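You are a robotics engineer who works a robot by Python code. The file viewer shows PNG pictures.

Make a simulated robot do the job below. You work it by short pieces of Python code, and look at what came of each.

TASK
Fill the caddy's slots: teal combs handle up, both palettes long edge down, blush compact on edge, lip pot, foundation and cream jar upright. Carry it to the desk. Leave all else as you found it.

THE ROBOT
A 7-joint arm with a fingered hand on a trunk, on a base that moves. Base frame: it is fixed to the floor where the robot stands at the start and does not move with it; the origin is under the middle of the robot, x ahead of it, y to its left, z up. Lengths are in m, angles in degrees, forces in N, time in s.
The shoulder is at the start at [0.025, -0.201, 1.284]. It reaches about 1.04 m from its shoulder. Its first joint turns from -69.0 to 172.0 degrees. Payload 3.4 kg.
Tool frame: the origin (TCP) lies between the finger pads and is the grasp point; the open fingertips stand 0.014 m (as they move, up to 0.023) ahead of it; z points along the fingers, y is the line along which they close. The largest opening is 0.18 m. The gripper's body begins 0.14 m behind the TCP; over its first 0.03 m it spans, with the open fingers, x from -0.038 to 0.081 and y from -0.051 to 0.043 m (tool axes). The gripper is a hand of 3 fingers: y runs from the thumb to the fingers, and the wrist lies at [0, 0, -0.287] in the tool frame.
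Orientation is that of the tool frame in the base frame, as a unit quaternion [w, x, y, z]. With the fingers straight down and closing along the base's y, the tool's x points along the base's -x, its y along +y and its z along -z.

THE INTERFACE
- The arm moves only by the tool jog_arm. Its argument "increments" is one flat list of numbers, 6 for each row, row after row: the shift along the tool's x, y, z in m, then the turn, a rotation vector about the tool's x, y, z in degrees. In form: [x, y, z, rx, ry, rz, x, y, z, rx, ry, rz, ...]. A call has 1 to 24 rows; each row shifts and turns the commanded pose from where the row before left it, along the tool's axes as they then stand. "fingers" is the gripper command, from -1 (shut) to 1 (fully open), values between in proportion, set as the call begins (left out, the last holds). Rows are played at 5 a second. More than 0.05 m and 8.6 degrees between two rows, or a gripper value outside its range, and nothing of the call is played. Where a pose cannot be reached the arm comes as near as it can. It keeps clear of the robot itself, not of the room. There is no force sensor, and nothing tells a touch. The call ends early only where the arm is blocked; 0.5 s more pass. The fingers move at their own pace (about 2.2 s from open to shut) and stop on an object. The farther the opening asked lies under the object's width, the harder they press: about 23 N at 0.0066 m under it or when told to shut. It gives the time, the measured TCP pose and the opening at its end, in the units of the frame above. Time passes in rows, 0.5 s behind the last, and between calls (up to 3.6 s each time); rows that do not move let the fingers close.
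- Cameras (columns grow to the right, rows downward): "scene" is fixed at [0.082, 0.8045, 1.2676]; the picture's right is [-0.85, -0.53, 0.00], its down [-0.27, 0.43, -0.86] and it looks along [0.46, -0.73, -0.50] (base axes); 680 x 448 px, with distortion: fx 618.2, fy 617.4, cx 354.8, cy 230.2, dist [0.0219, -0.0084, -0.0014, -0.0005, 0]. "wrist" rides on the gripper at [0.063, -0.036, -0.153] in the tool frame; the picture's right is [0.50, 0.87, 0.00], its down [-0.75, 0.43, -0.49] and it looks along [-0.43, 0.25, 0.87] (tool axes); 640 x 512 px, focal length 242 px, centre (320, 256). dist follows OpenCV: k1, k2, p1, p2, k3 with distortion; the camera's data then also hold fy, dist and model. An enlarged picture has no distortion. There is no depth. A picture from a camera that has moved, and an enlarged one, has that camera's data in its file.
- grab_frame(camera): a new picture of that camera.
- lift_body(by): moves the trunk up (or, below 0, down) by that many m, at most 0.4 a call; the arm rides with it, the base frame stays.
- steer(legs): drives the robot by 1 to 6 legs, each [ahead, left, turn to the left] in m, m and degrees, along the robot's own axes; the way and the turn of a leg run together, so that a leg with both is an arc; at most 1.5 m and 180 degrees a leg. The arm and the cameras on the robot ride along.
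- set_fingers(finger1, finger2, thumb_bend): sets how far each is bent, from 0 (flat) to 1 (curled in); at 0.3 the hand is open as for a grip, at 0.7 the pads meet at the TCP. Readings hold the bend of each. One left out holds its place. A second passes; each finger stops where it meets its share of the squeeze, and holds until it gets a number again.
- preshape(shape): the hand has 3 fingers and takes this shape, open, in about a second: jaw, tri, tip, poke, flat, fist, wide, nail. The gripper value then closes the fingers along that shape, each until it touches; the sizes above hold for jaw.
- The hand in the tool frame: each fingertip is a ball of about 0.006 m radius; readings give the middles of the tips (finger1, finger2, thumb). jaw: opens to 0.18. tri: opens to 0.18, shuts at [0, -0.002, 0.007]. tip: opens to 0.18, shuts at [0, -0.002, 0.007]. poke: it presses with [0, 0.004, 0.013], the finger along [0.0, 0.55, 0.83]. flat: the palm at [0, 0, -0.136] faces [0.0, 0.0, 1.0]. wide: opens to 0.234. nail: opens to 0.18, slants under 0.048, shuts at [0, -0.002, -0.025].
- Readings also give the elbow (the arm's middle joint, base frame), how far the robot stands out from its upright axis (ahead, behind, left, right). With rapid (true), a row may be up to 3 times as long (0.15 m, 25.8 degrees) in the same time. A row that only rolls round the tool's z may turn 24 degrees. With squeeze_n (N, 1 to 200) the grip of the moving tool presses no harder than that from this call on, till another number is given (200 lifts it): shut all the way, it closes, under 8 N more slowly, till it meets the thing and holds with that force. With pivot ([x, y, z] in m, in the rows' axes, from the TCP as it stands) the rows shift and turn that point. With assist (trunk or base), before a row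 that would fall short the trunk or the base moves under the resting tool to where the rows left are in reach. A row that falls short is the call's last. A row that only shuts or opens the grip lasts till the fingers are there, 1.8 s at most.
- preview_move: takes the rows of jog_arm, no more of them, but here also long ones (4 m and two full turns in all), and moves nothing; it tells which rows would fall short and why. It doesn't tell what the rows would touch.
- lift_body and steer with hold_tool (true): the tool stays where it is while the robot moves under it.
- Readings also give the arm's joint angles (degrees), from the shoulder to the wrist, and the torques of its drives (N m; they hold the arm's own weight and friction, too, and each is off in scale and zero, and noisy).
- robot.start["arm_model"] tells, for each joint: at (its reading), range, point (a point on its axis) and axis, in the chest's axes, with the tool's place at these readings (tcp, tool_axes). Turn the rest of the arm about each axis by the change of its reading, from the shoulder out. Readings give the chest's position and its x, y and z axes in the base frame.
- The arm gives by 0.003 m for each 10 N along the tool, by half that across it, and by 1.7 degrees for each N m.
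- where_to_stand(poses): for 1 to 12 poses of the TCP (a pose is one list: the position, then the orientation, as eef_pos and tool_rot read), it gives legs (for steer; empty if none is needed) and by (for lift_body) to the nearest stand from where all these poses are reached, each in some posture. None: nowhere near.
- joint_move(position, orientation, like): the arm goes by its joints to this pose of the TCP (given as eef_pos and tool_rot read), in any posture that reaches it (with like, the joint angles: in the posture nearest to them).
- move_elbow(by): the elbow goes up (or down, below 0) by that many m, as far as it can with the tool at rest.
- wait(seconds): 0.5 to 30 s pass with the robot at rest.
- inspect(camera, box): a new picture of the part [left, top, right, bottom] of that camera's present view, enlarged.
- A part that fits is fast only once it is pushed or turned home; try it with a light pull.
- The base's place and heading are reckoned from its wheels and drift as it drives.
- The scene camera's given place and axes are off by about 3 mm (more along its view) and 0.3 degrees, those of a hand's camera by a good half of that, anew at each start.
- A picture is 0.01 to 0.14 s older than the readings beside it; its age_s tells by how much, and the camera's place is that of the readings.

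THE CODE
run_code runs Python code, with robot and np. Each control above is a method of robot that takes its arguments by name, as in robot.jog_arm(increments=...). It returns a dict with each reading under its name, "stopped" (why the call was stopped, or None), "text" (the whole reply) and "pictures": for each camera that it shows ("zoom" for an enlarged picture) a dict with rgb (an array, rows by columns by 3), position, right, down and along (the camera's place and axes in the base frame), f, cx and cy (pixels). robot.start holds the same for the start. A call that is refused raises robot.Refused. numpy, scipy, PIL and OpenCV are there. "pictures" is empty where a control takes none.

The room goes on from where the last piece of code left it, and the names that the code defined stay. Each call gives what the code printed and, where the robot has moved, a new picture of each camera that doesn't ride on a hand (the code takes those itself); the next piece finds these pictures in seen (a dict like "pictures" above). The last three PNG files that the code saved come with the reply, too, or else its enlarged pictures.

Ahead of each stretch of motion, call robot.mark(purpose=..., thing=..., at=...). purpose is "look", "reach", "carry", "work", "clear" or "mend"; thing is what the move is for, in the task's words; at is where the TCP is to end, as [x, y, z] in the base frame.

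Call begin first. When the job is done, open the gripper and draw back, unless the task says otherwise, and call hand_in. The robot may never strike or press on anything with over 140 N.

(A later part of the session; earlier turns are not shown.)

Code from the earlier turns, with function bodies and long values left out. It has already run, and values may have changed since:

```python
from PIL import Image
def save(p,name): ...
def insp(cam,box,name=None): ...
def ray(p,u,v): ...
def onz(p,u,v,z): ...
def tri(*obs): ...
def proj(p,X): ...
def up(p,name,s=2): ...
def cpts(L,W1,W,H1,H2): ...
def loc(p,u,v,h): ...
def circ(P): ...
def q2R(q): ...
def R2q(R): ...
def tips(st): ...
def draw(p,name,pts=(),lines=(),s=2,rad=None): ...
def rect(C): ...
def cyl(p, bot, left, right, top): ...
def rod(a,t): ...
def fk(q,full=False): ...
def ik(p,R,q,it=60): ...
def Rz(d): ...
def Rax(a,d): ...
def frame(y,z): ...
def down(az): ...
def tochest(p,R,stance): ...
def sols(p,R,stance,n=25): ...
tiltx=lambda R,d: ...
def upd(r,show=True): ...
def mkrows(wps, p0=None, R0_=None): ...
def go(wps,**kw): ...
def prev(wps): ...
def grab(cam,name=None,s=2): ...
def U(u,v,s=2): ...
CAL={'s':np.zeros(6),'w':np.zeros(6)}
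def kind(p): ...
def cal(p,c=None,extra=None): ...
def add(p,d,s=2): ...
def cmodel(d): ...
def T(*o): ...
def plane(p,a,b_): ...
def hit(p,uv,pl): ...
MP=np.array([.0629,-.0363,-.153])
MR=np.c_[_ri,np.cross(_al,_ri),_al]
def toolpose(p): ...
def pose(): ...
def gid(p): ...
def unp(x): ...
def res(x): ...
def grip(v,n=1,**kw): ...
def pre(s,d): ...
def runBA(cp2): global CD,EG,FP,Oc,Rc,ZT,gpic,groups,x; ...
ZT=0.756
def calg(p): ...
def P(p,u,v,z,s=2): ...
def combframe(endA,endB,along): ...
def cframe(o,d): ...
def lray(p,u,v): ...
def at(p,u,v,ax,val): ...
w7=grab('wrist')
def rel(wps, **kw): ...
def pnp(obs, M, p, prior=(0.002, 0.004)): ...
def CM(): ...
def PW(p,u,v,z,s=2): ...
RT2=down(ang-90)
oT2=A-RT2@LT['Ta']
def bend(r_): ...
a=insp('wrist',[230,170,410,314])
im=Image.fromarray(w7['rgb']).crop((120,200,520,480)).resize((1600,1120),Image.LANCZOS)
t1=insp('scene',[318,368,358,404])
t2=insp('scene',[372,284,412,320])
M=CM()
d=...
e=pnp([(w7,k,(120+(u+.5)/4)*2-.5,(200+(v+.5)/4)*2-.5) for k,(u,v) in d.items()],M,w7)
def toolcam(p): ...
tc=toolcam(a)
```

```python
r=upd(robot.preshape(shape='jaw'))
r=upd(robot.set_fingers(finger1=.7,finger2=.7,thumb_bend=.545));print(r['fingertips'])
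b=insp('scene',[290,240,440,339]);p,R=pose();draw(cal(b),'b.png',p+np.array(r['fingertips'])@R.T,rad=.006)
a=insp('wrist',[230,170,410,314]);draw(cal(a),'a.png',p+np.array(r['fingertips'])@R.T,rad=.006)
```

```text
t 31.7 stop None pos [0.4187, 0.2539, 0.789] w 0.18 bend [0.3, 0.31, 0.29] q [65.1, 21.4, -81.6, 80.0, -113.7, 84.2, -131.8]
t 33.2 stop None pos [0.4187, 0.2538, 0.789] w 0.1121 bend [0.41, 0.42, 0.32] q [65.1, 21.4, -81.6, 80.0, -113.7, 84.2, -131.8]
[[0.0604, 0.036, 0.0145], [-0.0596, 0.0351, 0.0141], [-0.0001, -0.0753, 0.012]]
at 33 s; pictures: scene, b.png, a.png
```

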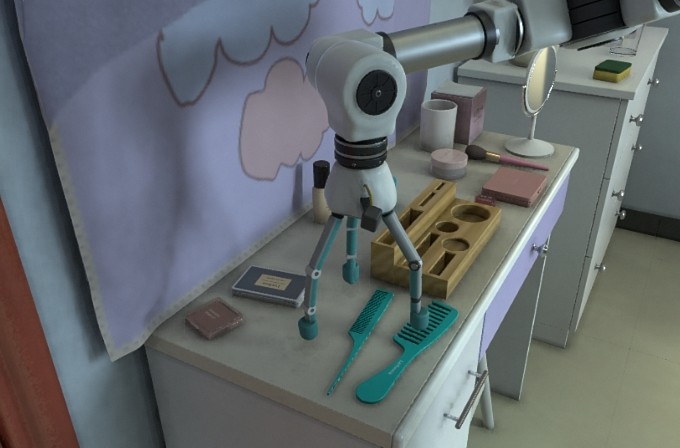

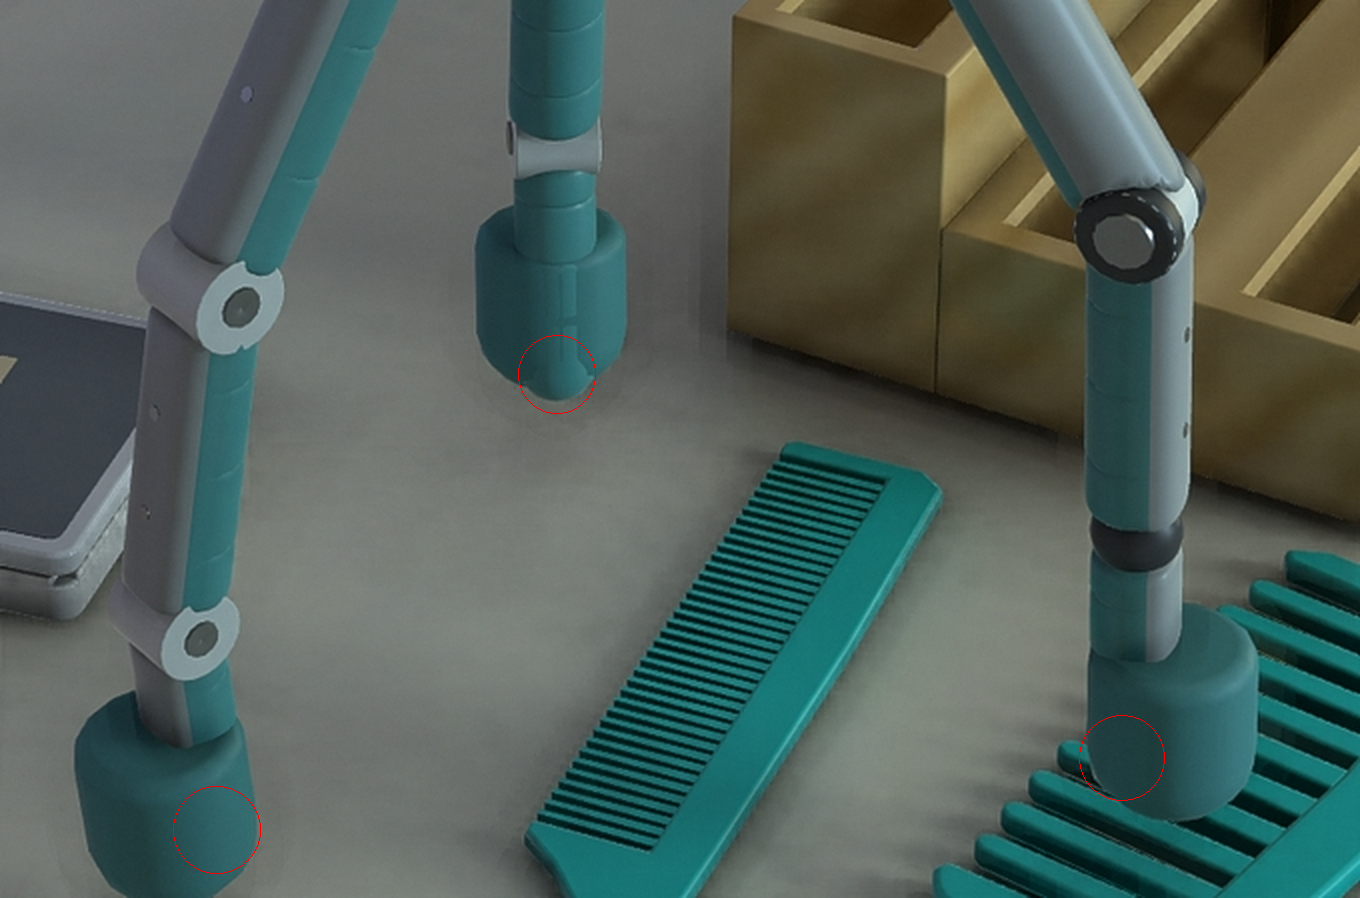

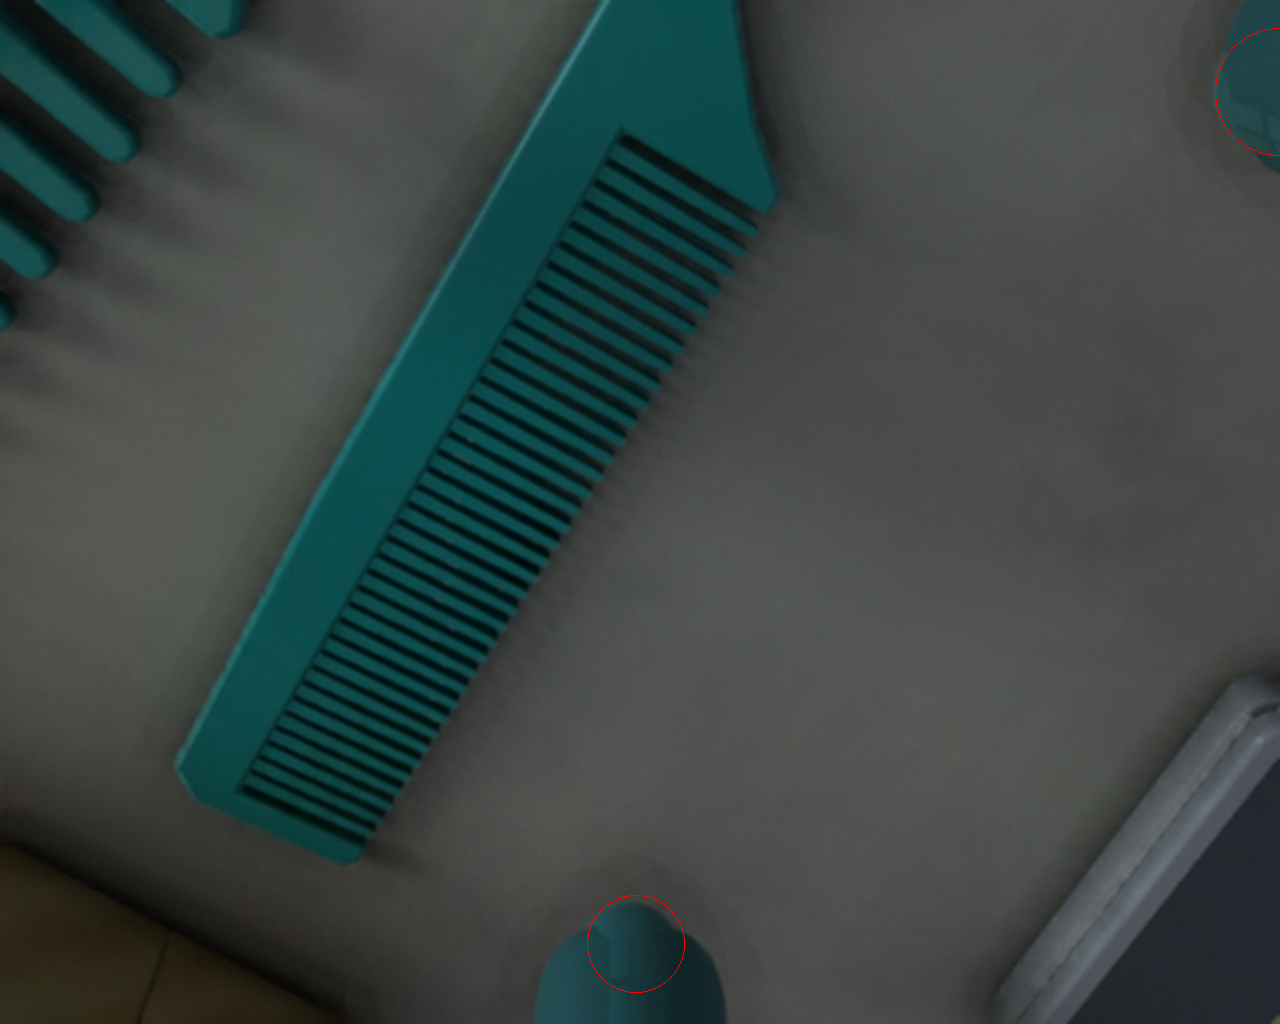

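```python
b=insp('scene',[290,240,440,339]);draw(cal(b),'b.png',p+np.array(r['fingertips'])@R.T,rad=.006)
print(r['text'])
```

```text
t: 33.2
eef_pos: [0.4187, 0.2538, 0.789]
tool_rot: [0.0, 0.643, 0.766, 0.002]
gripper_width: 0.1121
shape: fingers
bend: [0.41, 0.42, 0.32]
fingertips: [[0.0604, 0.036, 0.0145], [-0.0596, 0.0351, 0.0141], [-0.0001, -0.0753, 0.012]]
joint angles: [65.1, 21.4, -81.6, 80.0, -113.7, 84.2, -131.8]
joint torques: [23.35, -0.46, 8.75, 3.35, 0.95, -0.03, 0.04]
elbow: [0.2582, -0.061, 1.1256]
trunk travel left (down, up): [-0.39, 0.152]
robot x, y, heading: [-0.1011, 0.2455, 0.3]
stands out: [0.625, 0.273, 0.262, 0.392]
chest position: [-0.0909, 0.2456, 1.2837]
chest axes: [[0.9998, 0.0035, -0.0214], [-0.0034, 1.0, 0.0028], [0.0214, -0.0027, 0.9998]]
at 33 s; pictures: b.png
```

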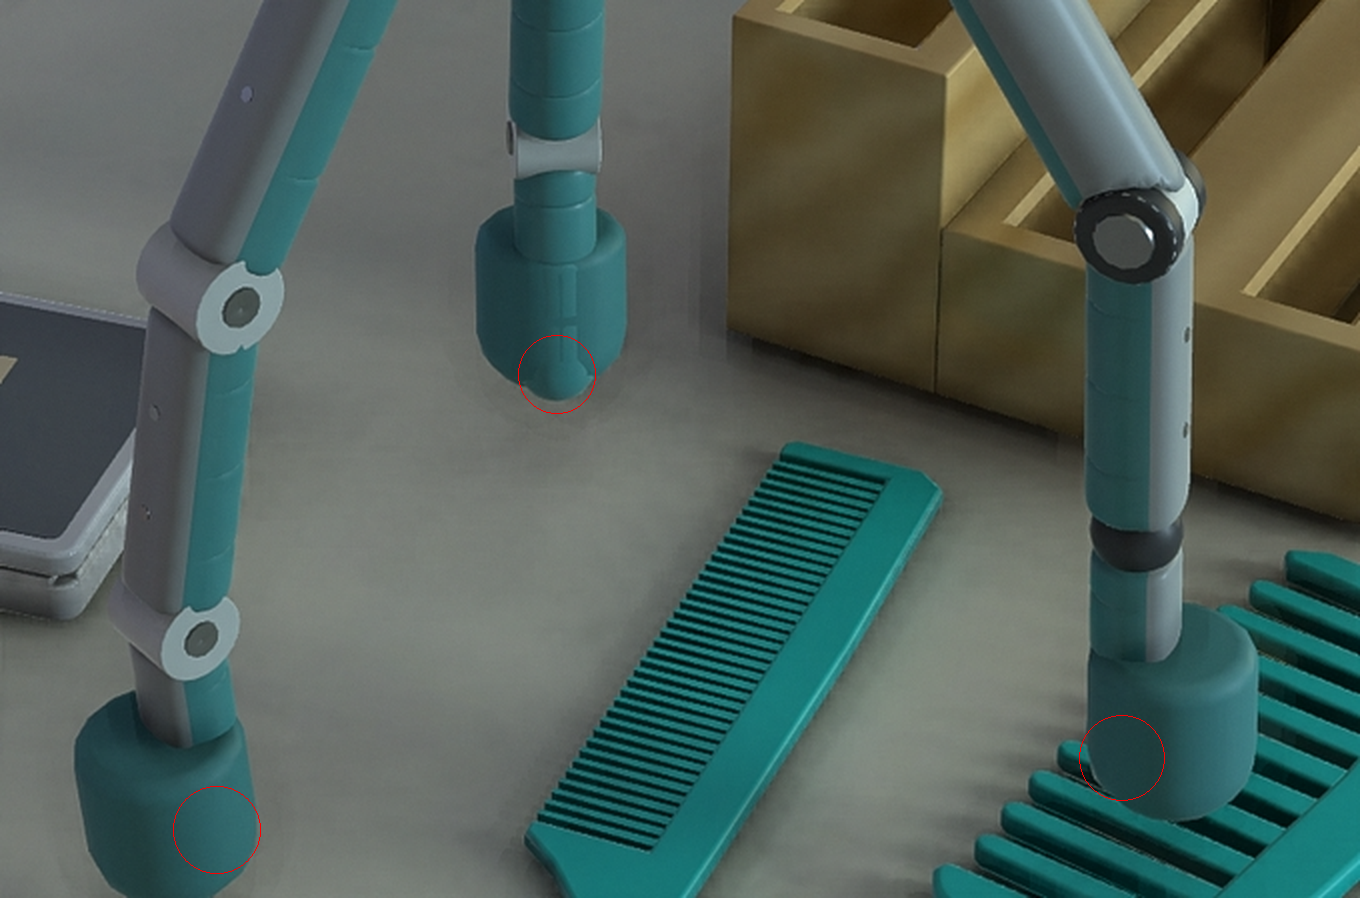

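```python
tgt=oT2+RT2@np.array([.087,.0315,0]);tgt[2]=ZT+.035
r=go([(tgt,RT2,.003)],squeeze_n=10);print(r['fingertips'])
b=insp('scene',[290,240,440,339]);p,R=pose();draw(cal(b),'b.png',p+np.array(r['fingertips'])@R.T,rad=.006)
a=insp('wrist',[230,170,410,314]);draw(cal(a),'a.png',p+np.array(r['fingertips'])@R.T,rad=.006)
```

```text
t 34.9 stop None pos [0.4232, 0.2666, 0.7907] w 0.0439 bend [0.66, 0.66, 0.54] q [65.4, 19.6, -81.6, 78.0, -113.6, 84.2, -132.1]
  err mm [ 0.0889 -0.1823 -0.3151] deg [ 0.1984 -0.2152 -0.2664]
[[0.0127, 0.0074, 0.0109], [-0.0108, 0.006, 0.0109], [0.0005, -0.0501, 0.0095]]
at 35 s; pictures: scene, b.png, a.png
```

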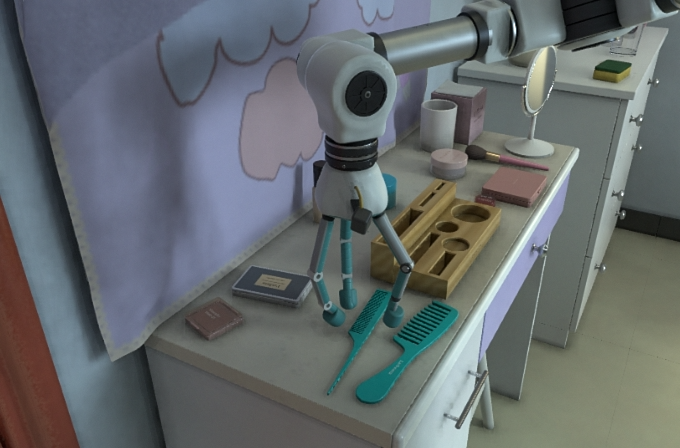

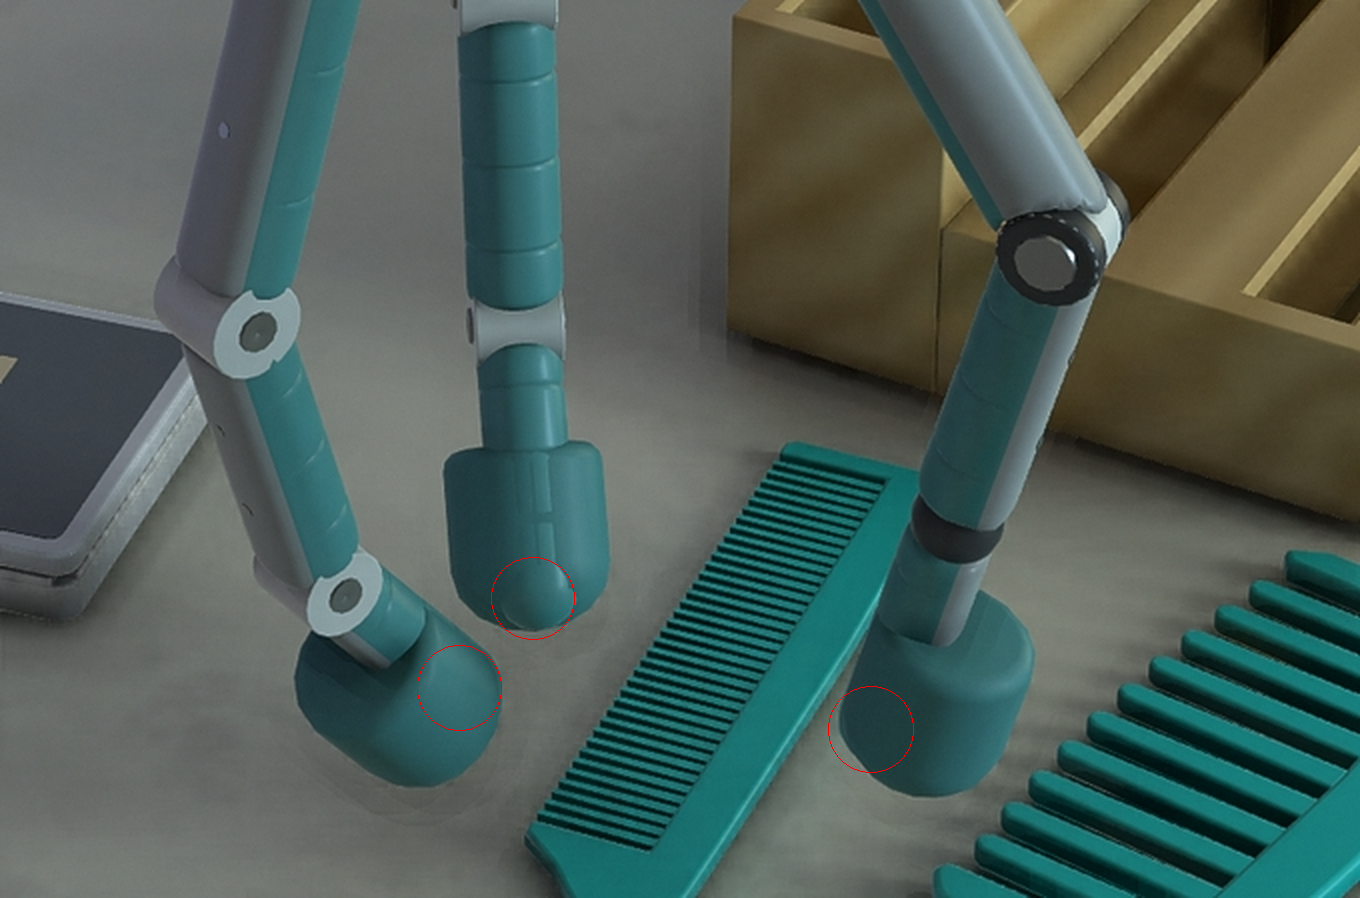

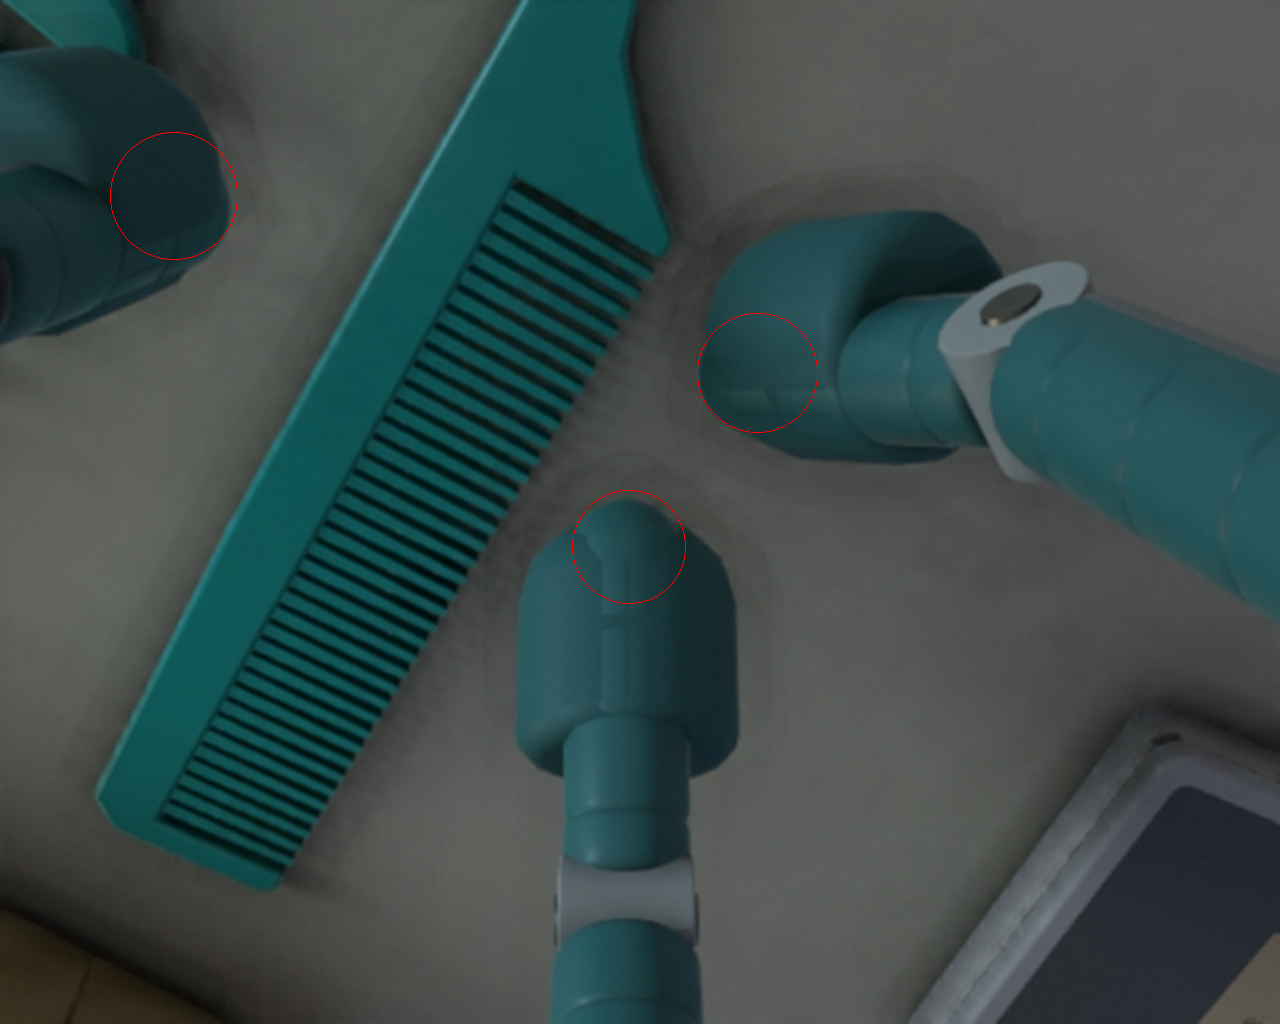

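```python
r=rel([([0,0,-.019],None,.005)]);print(r['fingertips'],r['joint torques'])
p,R=pose();tp=p+np.array(r['fingertips'])@R.T;print(tp,(tp-oT2)@RT2)
a=insp('wrist',[230,170,410,314]);draw(cal(a),'a.png',tp,rad=.006)
```

```text
t 36.3 stop None pos [0.423, 0.2661, 0.7732] w 0.0309 bend [0.7, 0.7, 0.54] q [64.3, 19.1, -82.3, 76.5, -114.4, 82.6, -132.6]
  err mm [-0.6733 -0.6727 -0.1324] deg [-0.0164  0.0586  0.0865]
[[0.0058, 0.0034, 0.0082], [-0.0058, 0.0027, 0.0074], [0.0003, -0.0422, 0.0073]] [23.12, -1.14, 8.63, 3.52, 0.84, -0.11, -0.02]
[[0.4255 0.2711 0.7634]
 [0.4269 0.2595 0.7641]
 [0.3816 0.2577 0.7641]] [[ 0.0921  0.0342 -0.0044]
 [ 0.0805  0.0335 -0.0051]
 [ 0.0867 -0.0114 -0.0051]]
at 36 s; pictures: scene, a.png
```

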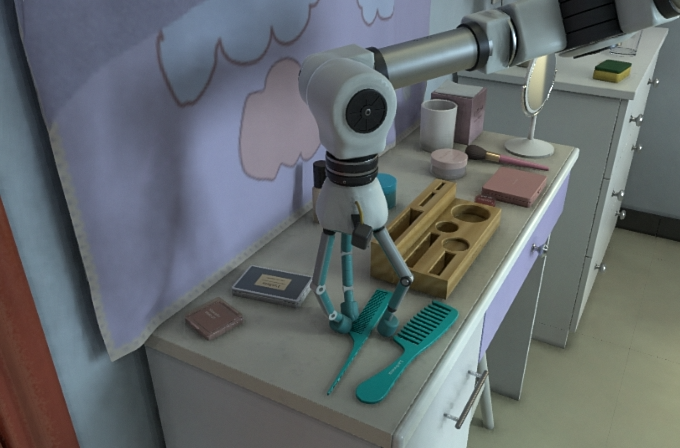

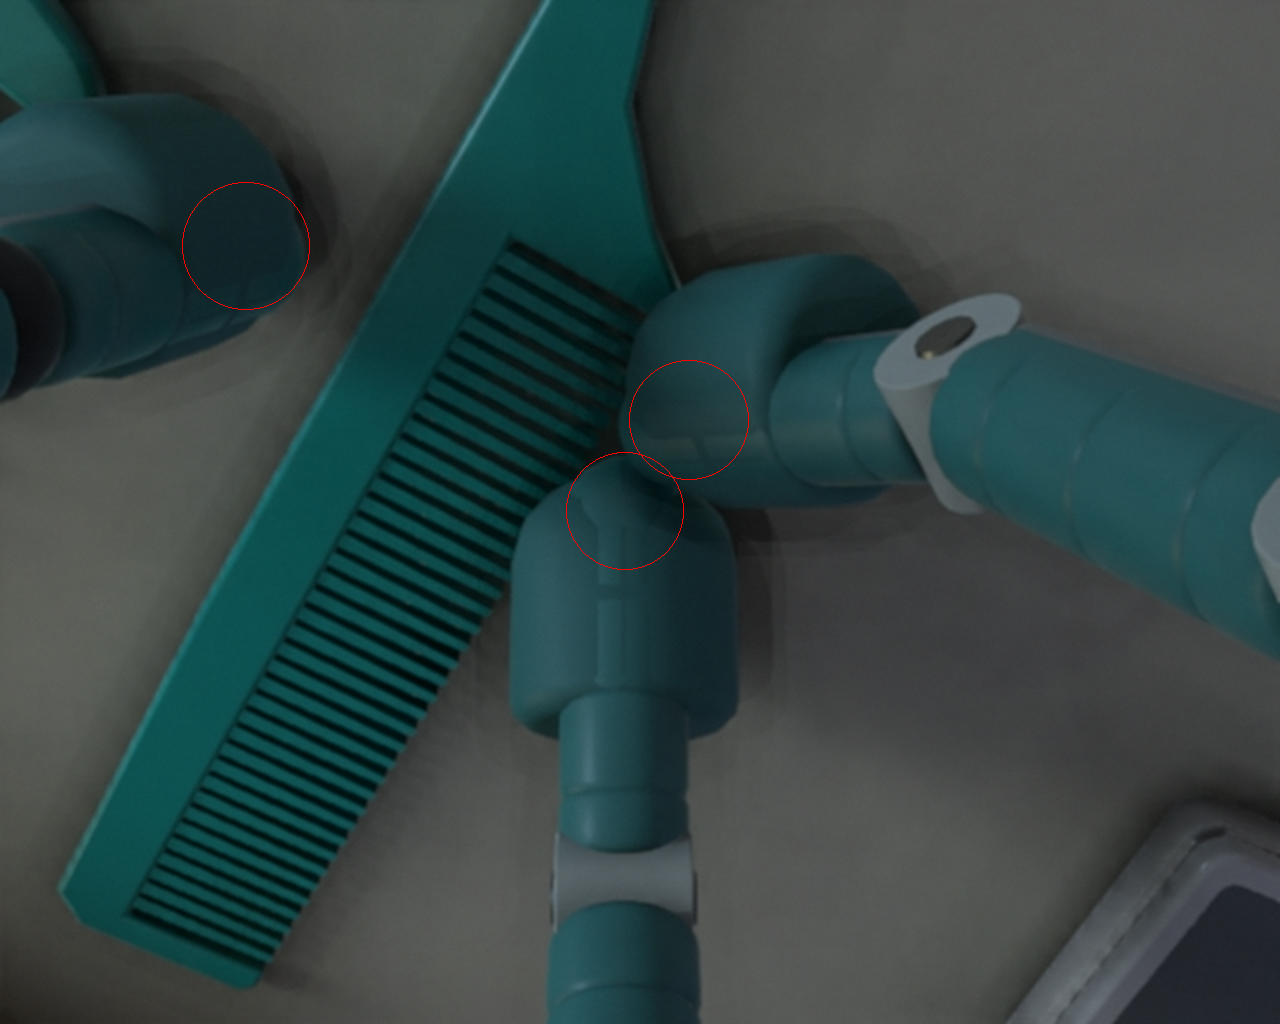

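```python
r=rel([([0,0,-.007],None,.0035)]);print(r['fingertips'],r['joint torques'],pose()[0])
r=upd(robot.set_fingers(thumb_bend=.615));print(r['fingertips'],r['joint torques'])
p,R=pose();tp=p+np.array(r['fingertips'])@R.T;print(tp,(tp-oT2)@RT2)
a=insp('wrist',[230,170,410,314]);draw(cal(a),'a.png',tp,rad=.006)
b=insp('scene',[310,275,424,360]);draw(cal(b),'b.png',tp,rad=.006)
```

```text
t 37.3 stop None pos [0.424, 0.2676, 0.7698] w 0.0305 bend [0.7, 0.7, 0.54] q [63.5, 18.7, -81.5, 75.6, -115.1, 82.8, -133.4]
  err mm [0.56   0.7798 5.784 ] deg [-0.0785  0.235  -0.0126]
[[0.0061, 0.0027, 0.0072], [-0.0063, 0.0028, 0.0071], [0.0003, -0.0422, 0.0073]] [20.39, -0.72, 7.24, 2.35, 0.49, -0.2, 0.01] [0.4237 0.2655 0.7703]
t 38.8 stop None pos [0.4232, 0.2676, 0.7698] w 0.0151 bend [0.7, 0.69, 0.62] q [63.6, 18.6, -81.3, 75.2, -114.8, 83.2, -133.7]
[[0.0047, 0.0034, 0.0078], [-0.0061, 0.0037, 0.009], [0.0007, -0.0259, 0.0077]] [19.09, -0.9, 5.75, 2.05, 0.17, -0.26, 0.01]
[[0.4254 0.2711 0.7631]
 [0.4276 0.2605 0.7619]
 [0.3973 0.262  0.7634]] [[ 0.0921  0.0341 -0.0041]
 [ 0.0813  0.0344 -0.0029]
 [ 0.0882  0.0048 -0.0044]]
at 39 s; pictures: scene, a.png, b.png
```

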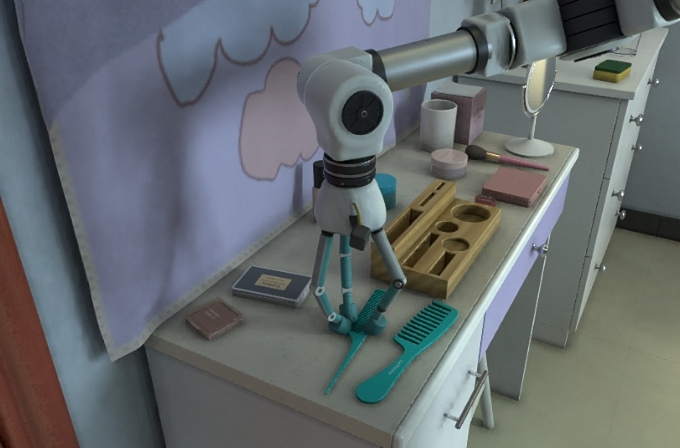

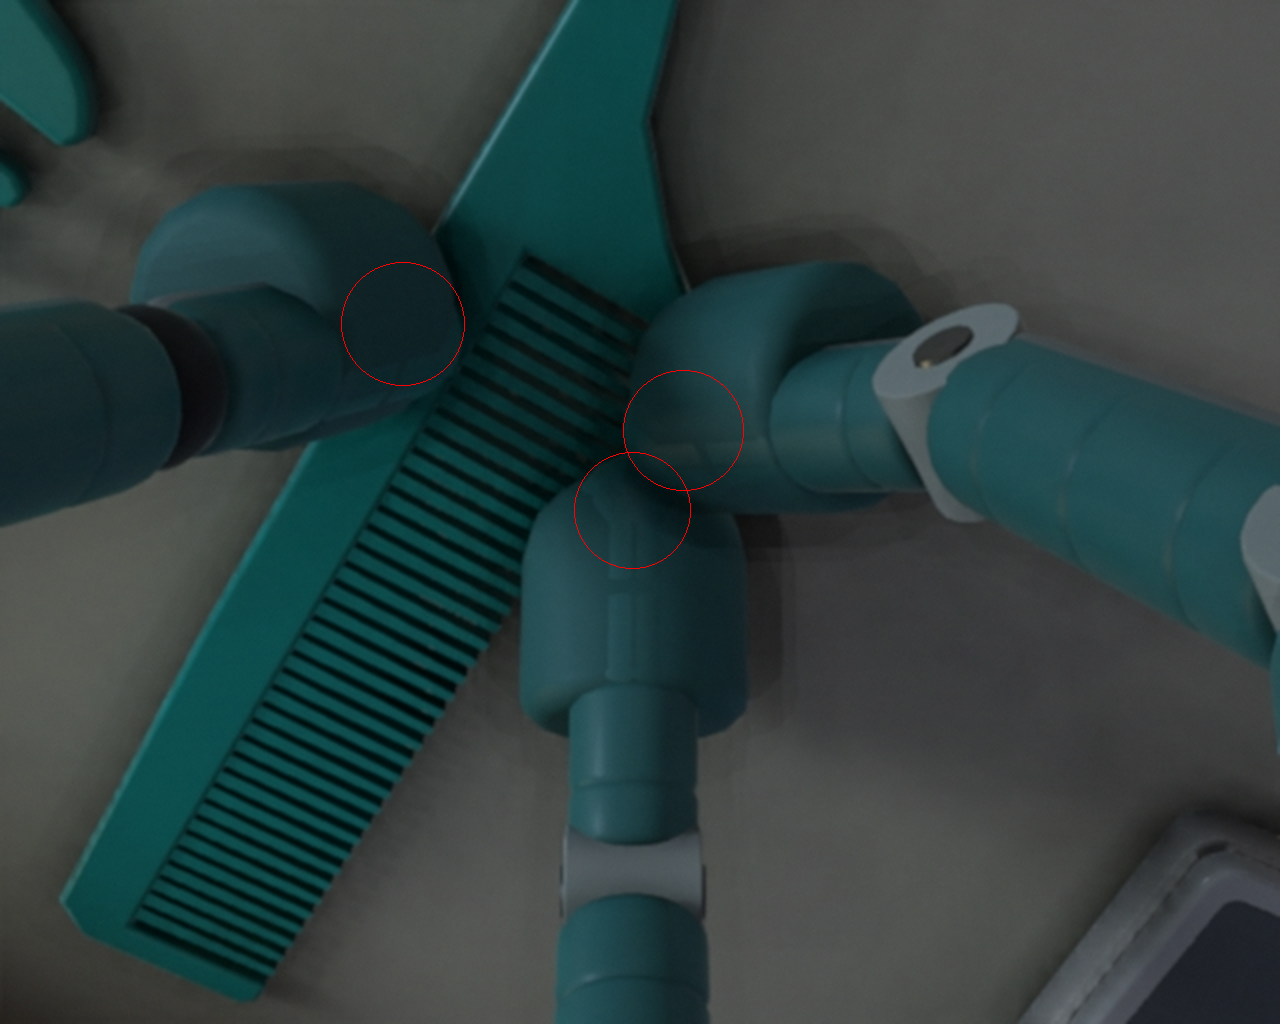

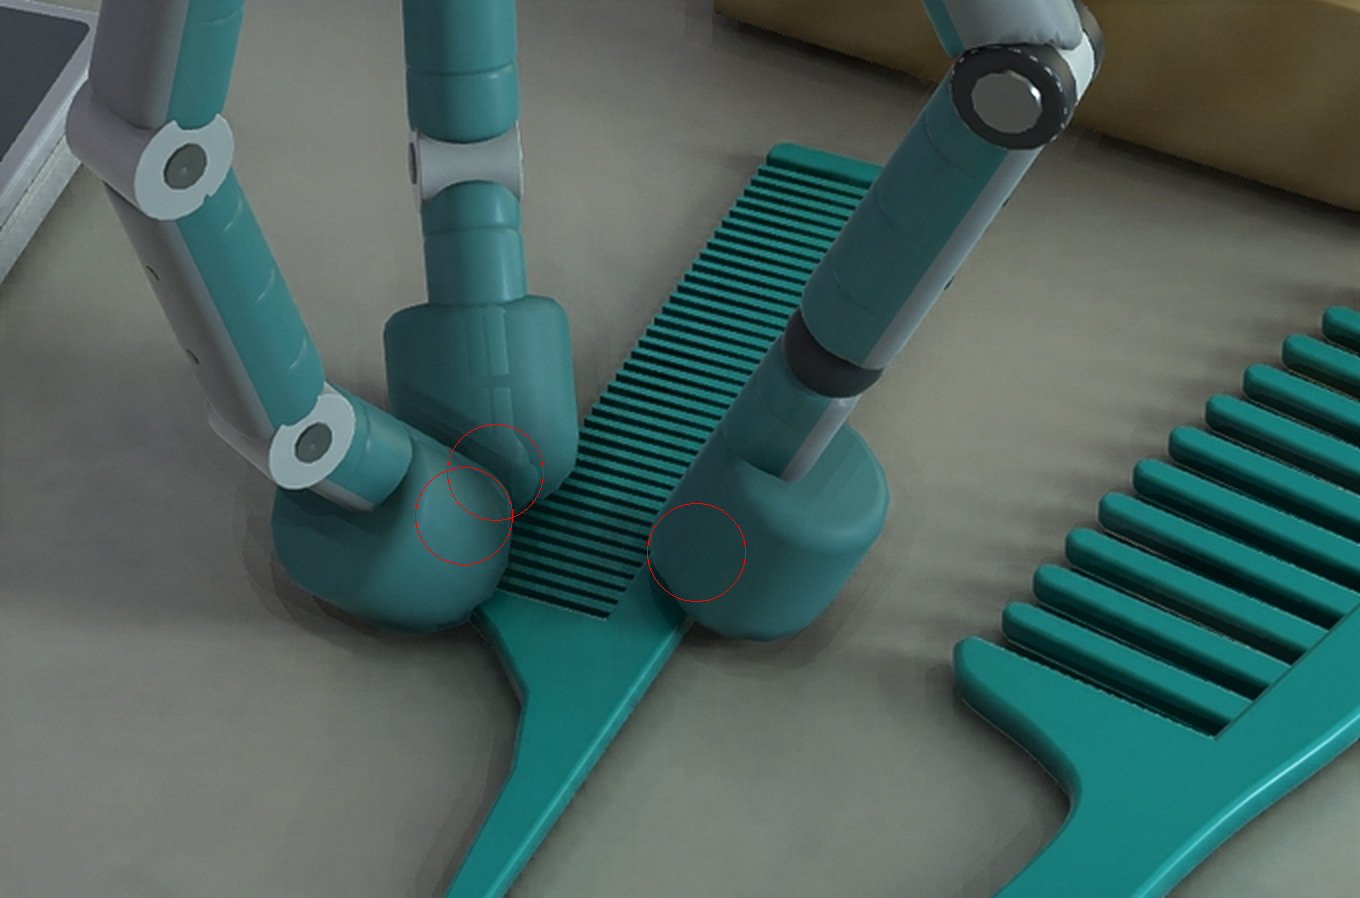

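```python
tc=toolcam(a);Lab=np.linalg.norm(FP['Ta']-FP['Tb']);print(Lab)
for z in (.010,.012,.014,.016):
    A=onz(tc,*U(527,249),z);B=onz(tc,*U(127,924),z);print(z,np.linalg.norm(A-B),A,B,[onz(tc,*U(u,v),z)[:2] for u,v in [(440,225),(315,441),(520,600),(688,290)]])
print(pose()[0][2]-FP['Ta'][2])
```

```text
0.09821174093073042
0.01 0.09721768493484492 [ 0.0126 -0.0187  0.01  ] [-0.0846 -0.0207  0.01  ] [array([ 0.0105, -0.027 ]), array([-0.016 , -0.0278]), array([-0.0218, -0.001 ]), array([ 0.0168, -0.0031])]
0.012 0.09842088020454681 [ 0.012  -0.0185  0.012 ] [-0.0864 -0.0206  0.012 ] [array([ 0.0098, -0.0269]), array([-0.017 , -0.0277]), array([-0.0229, -0.0006]), array([ 0.0163, -0.0027])]
0.014 0.09962407547424869 [ 0.0113 -0.0183  0.014 ] [-0.0883 -0.0204  0.014 ] [array([ 0.0092, -0.0268]), array([-0.0179, -0.0277]), array([-0.0239, -0.0001]), array([ 0.0157, -0.0024])]
0.016 0.10082727074395055 [ 0.0107 -0.0181  0.016 ] [-0.0901 -0.0202  0.016 ] [array([ 0.0086, -0.0267]), array([-0.0189, -0.0276]), array([-0.025 ,  0.0003]), array([ 0.0152, -0.002 ])]
0.012913523884370282
at 39 s; pictures: none, as the robot has not moved
```

```python
r=upd(robot.set_fingers(thumb_bend=.67));print(r['fingertips'],r['joint torques'])
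p,R=pose();tp=p+np.array(r['fingertips'])@R.T;print(p)
a=insp('wrist',[230,170,410,314]);draw(cal(a),'a.png',tp,rad=.006)
b=insp('scene',[310,275,424,360]);draw(cal(b),'b.png',tp,rad=.006)
```

```text
t 39.6 stop None pos [0.4231, 0.2673, 0.7704] w 0.0147 bend [0.69, 0.69, 0.63] q [63.6, 18.5, -81.3, 75.1, -114.5, 83.4, -133.8]
[[0.0049, 0.004, 0.0091], [-0.0061, 0.0037, 0.009], [0.0, -0.0257, 0.0088]] [18.61, 0.29, 5.39, 1.98, -0.24, -0.8, 0.04]
[0.4231 0.2649 0.7723]
at 40 s; pictures: scene, a.png, b.png
```

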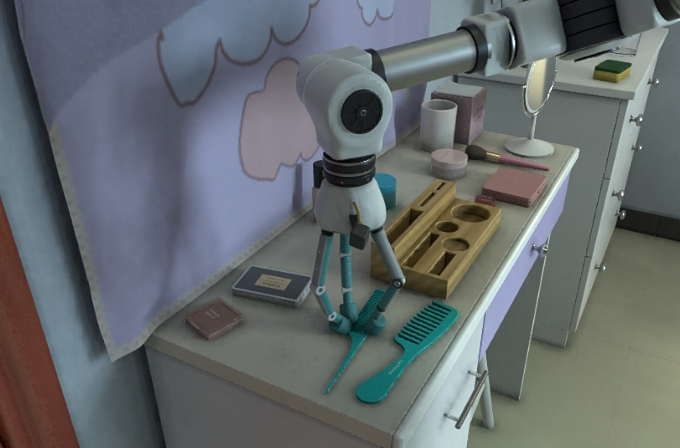

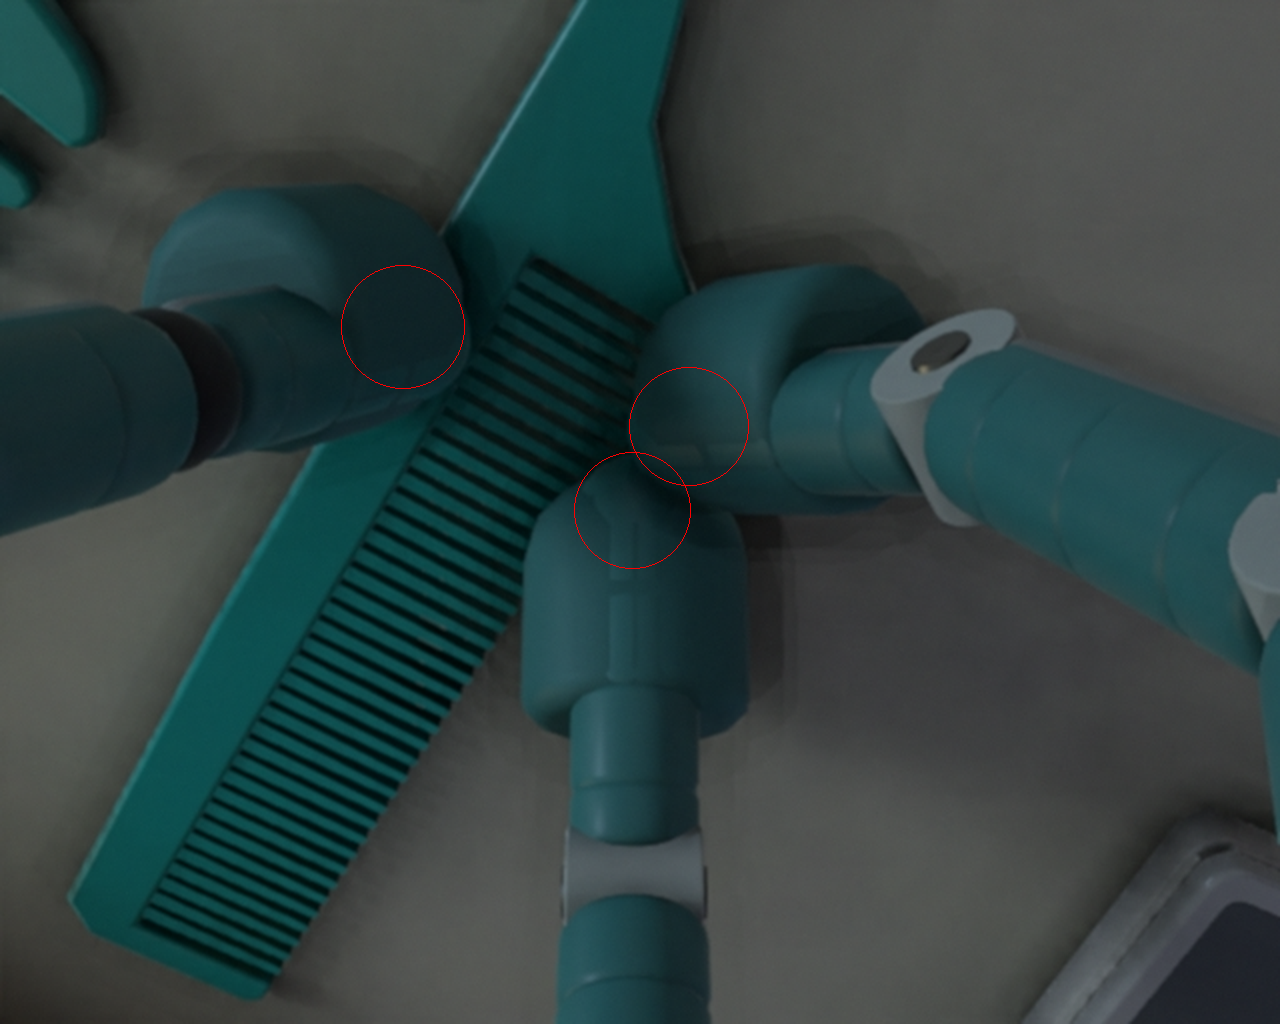

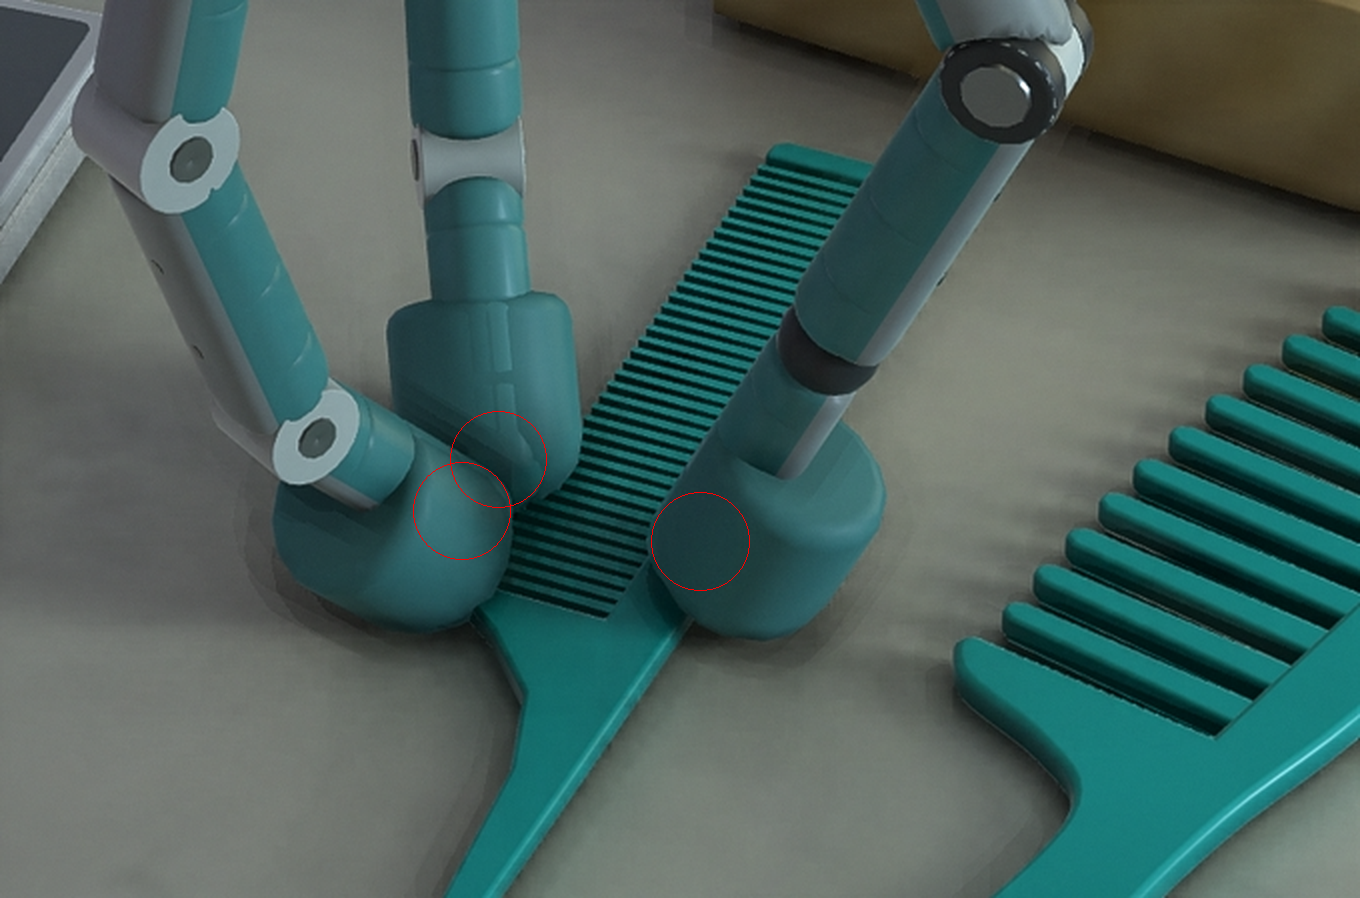

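```python
robot.mark(purpose='carry',thing='tail comb',at=[0.46,-0.065,0.86])
r=rel([([0,0,.012],None,.003),([0,0,.033],None,.007)]);print(r['fingertips'],r['joint torques'])
p,R=pose();tp=p+np.array(r['fingertips'])@R.T;print(p)
a=insp('wrist',[230,170,410,314]);draw(cal(a),'a.png',tp,rad=.006)
b=insp('scene',[290,250,440,400]);draw(cal(b),'b.png',tp,rad=.006)
```

```text
t 41.5 stop None pos [0.4223, 0.2672, 0.7977] w 0.014 bend [0.69, 0.69, 0.64] q [65.6, 19.4, -80.8, 78.2, -113.5, 85.5, -132.1]
  err mm [ 0.4948  0.7677 -7.7229] deg [-0.0299 -0.3124  0.0601]
[[0.0052, 0.0036, 0.0106], [-0.0061, 0.0037, 0.009], [0.0, -0.0257, 0.0088]] [24.02, -0.4, 9.19, 3.33, 0.95, 0.09, 0.04]
[0.4236 0.2657 0.7976]
at 42 s; pictures: scene, a.png, b.png
```

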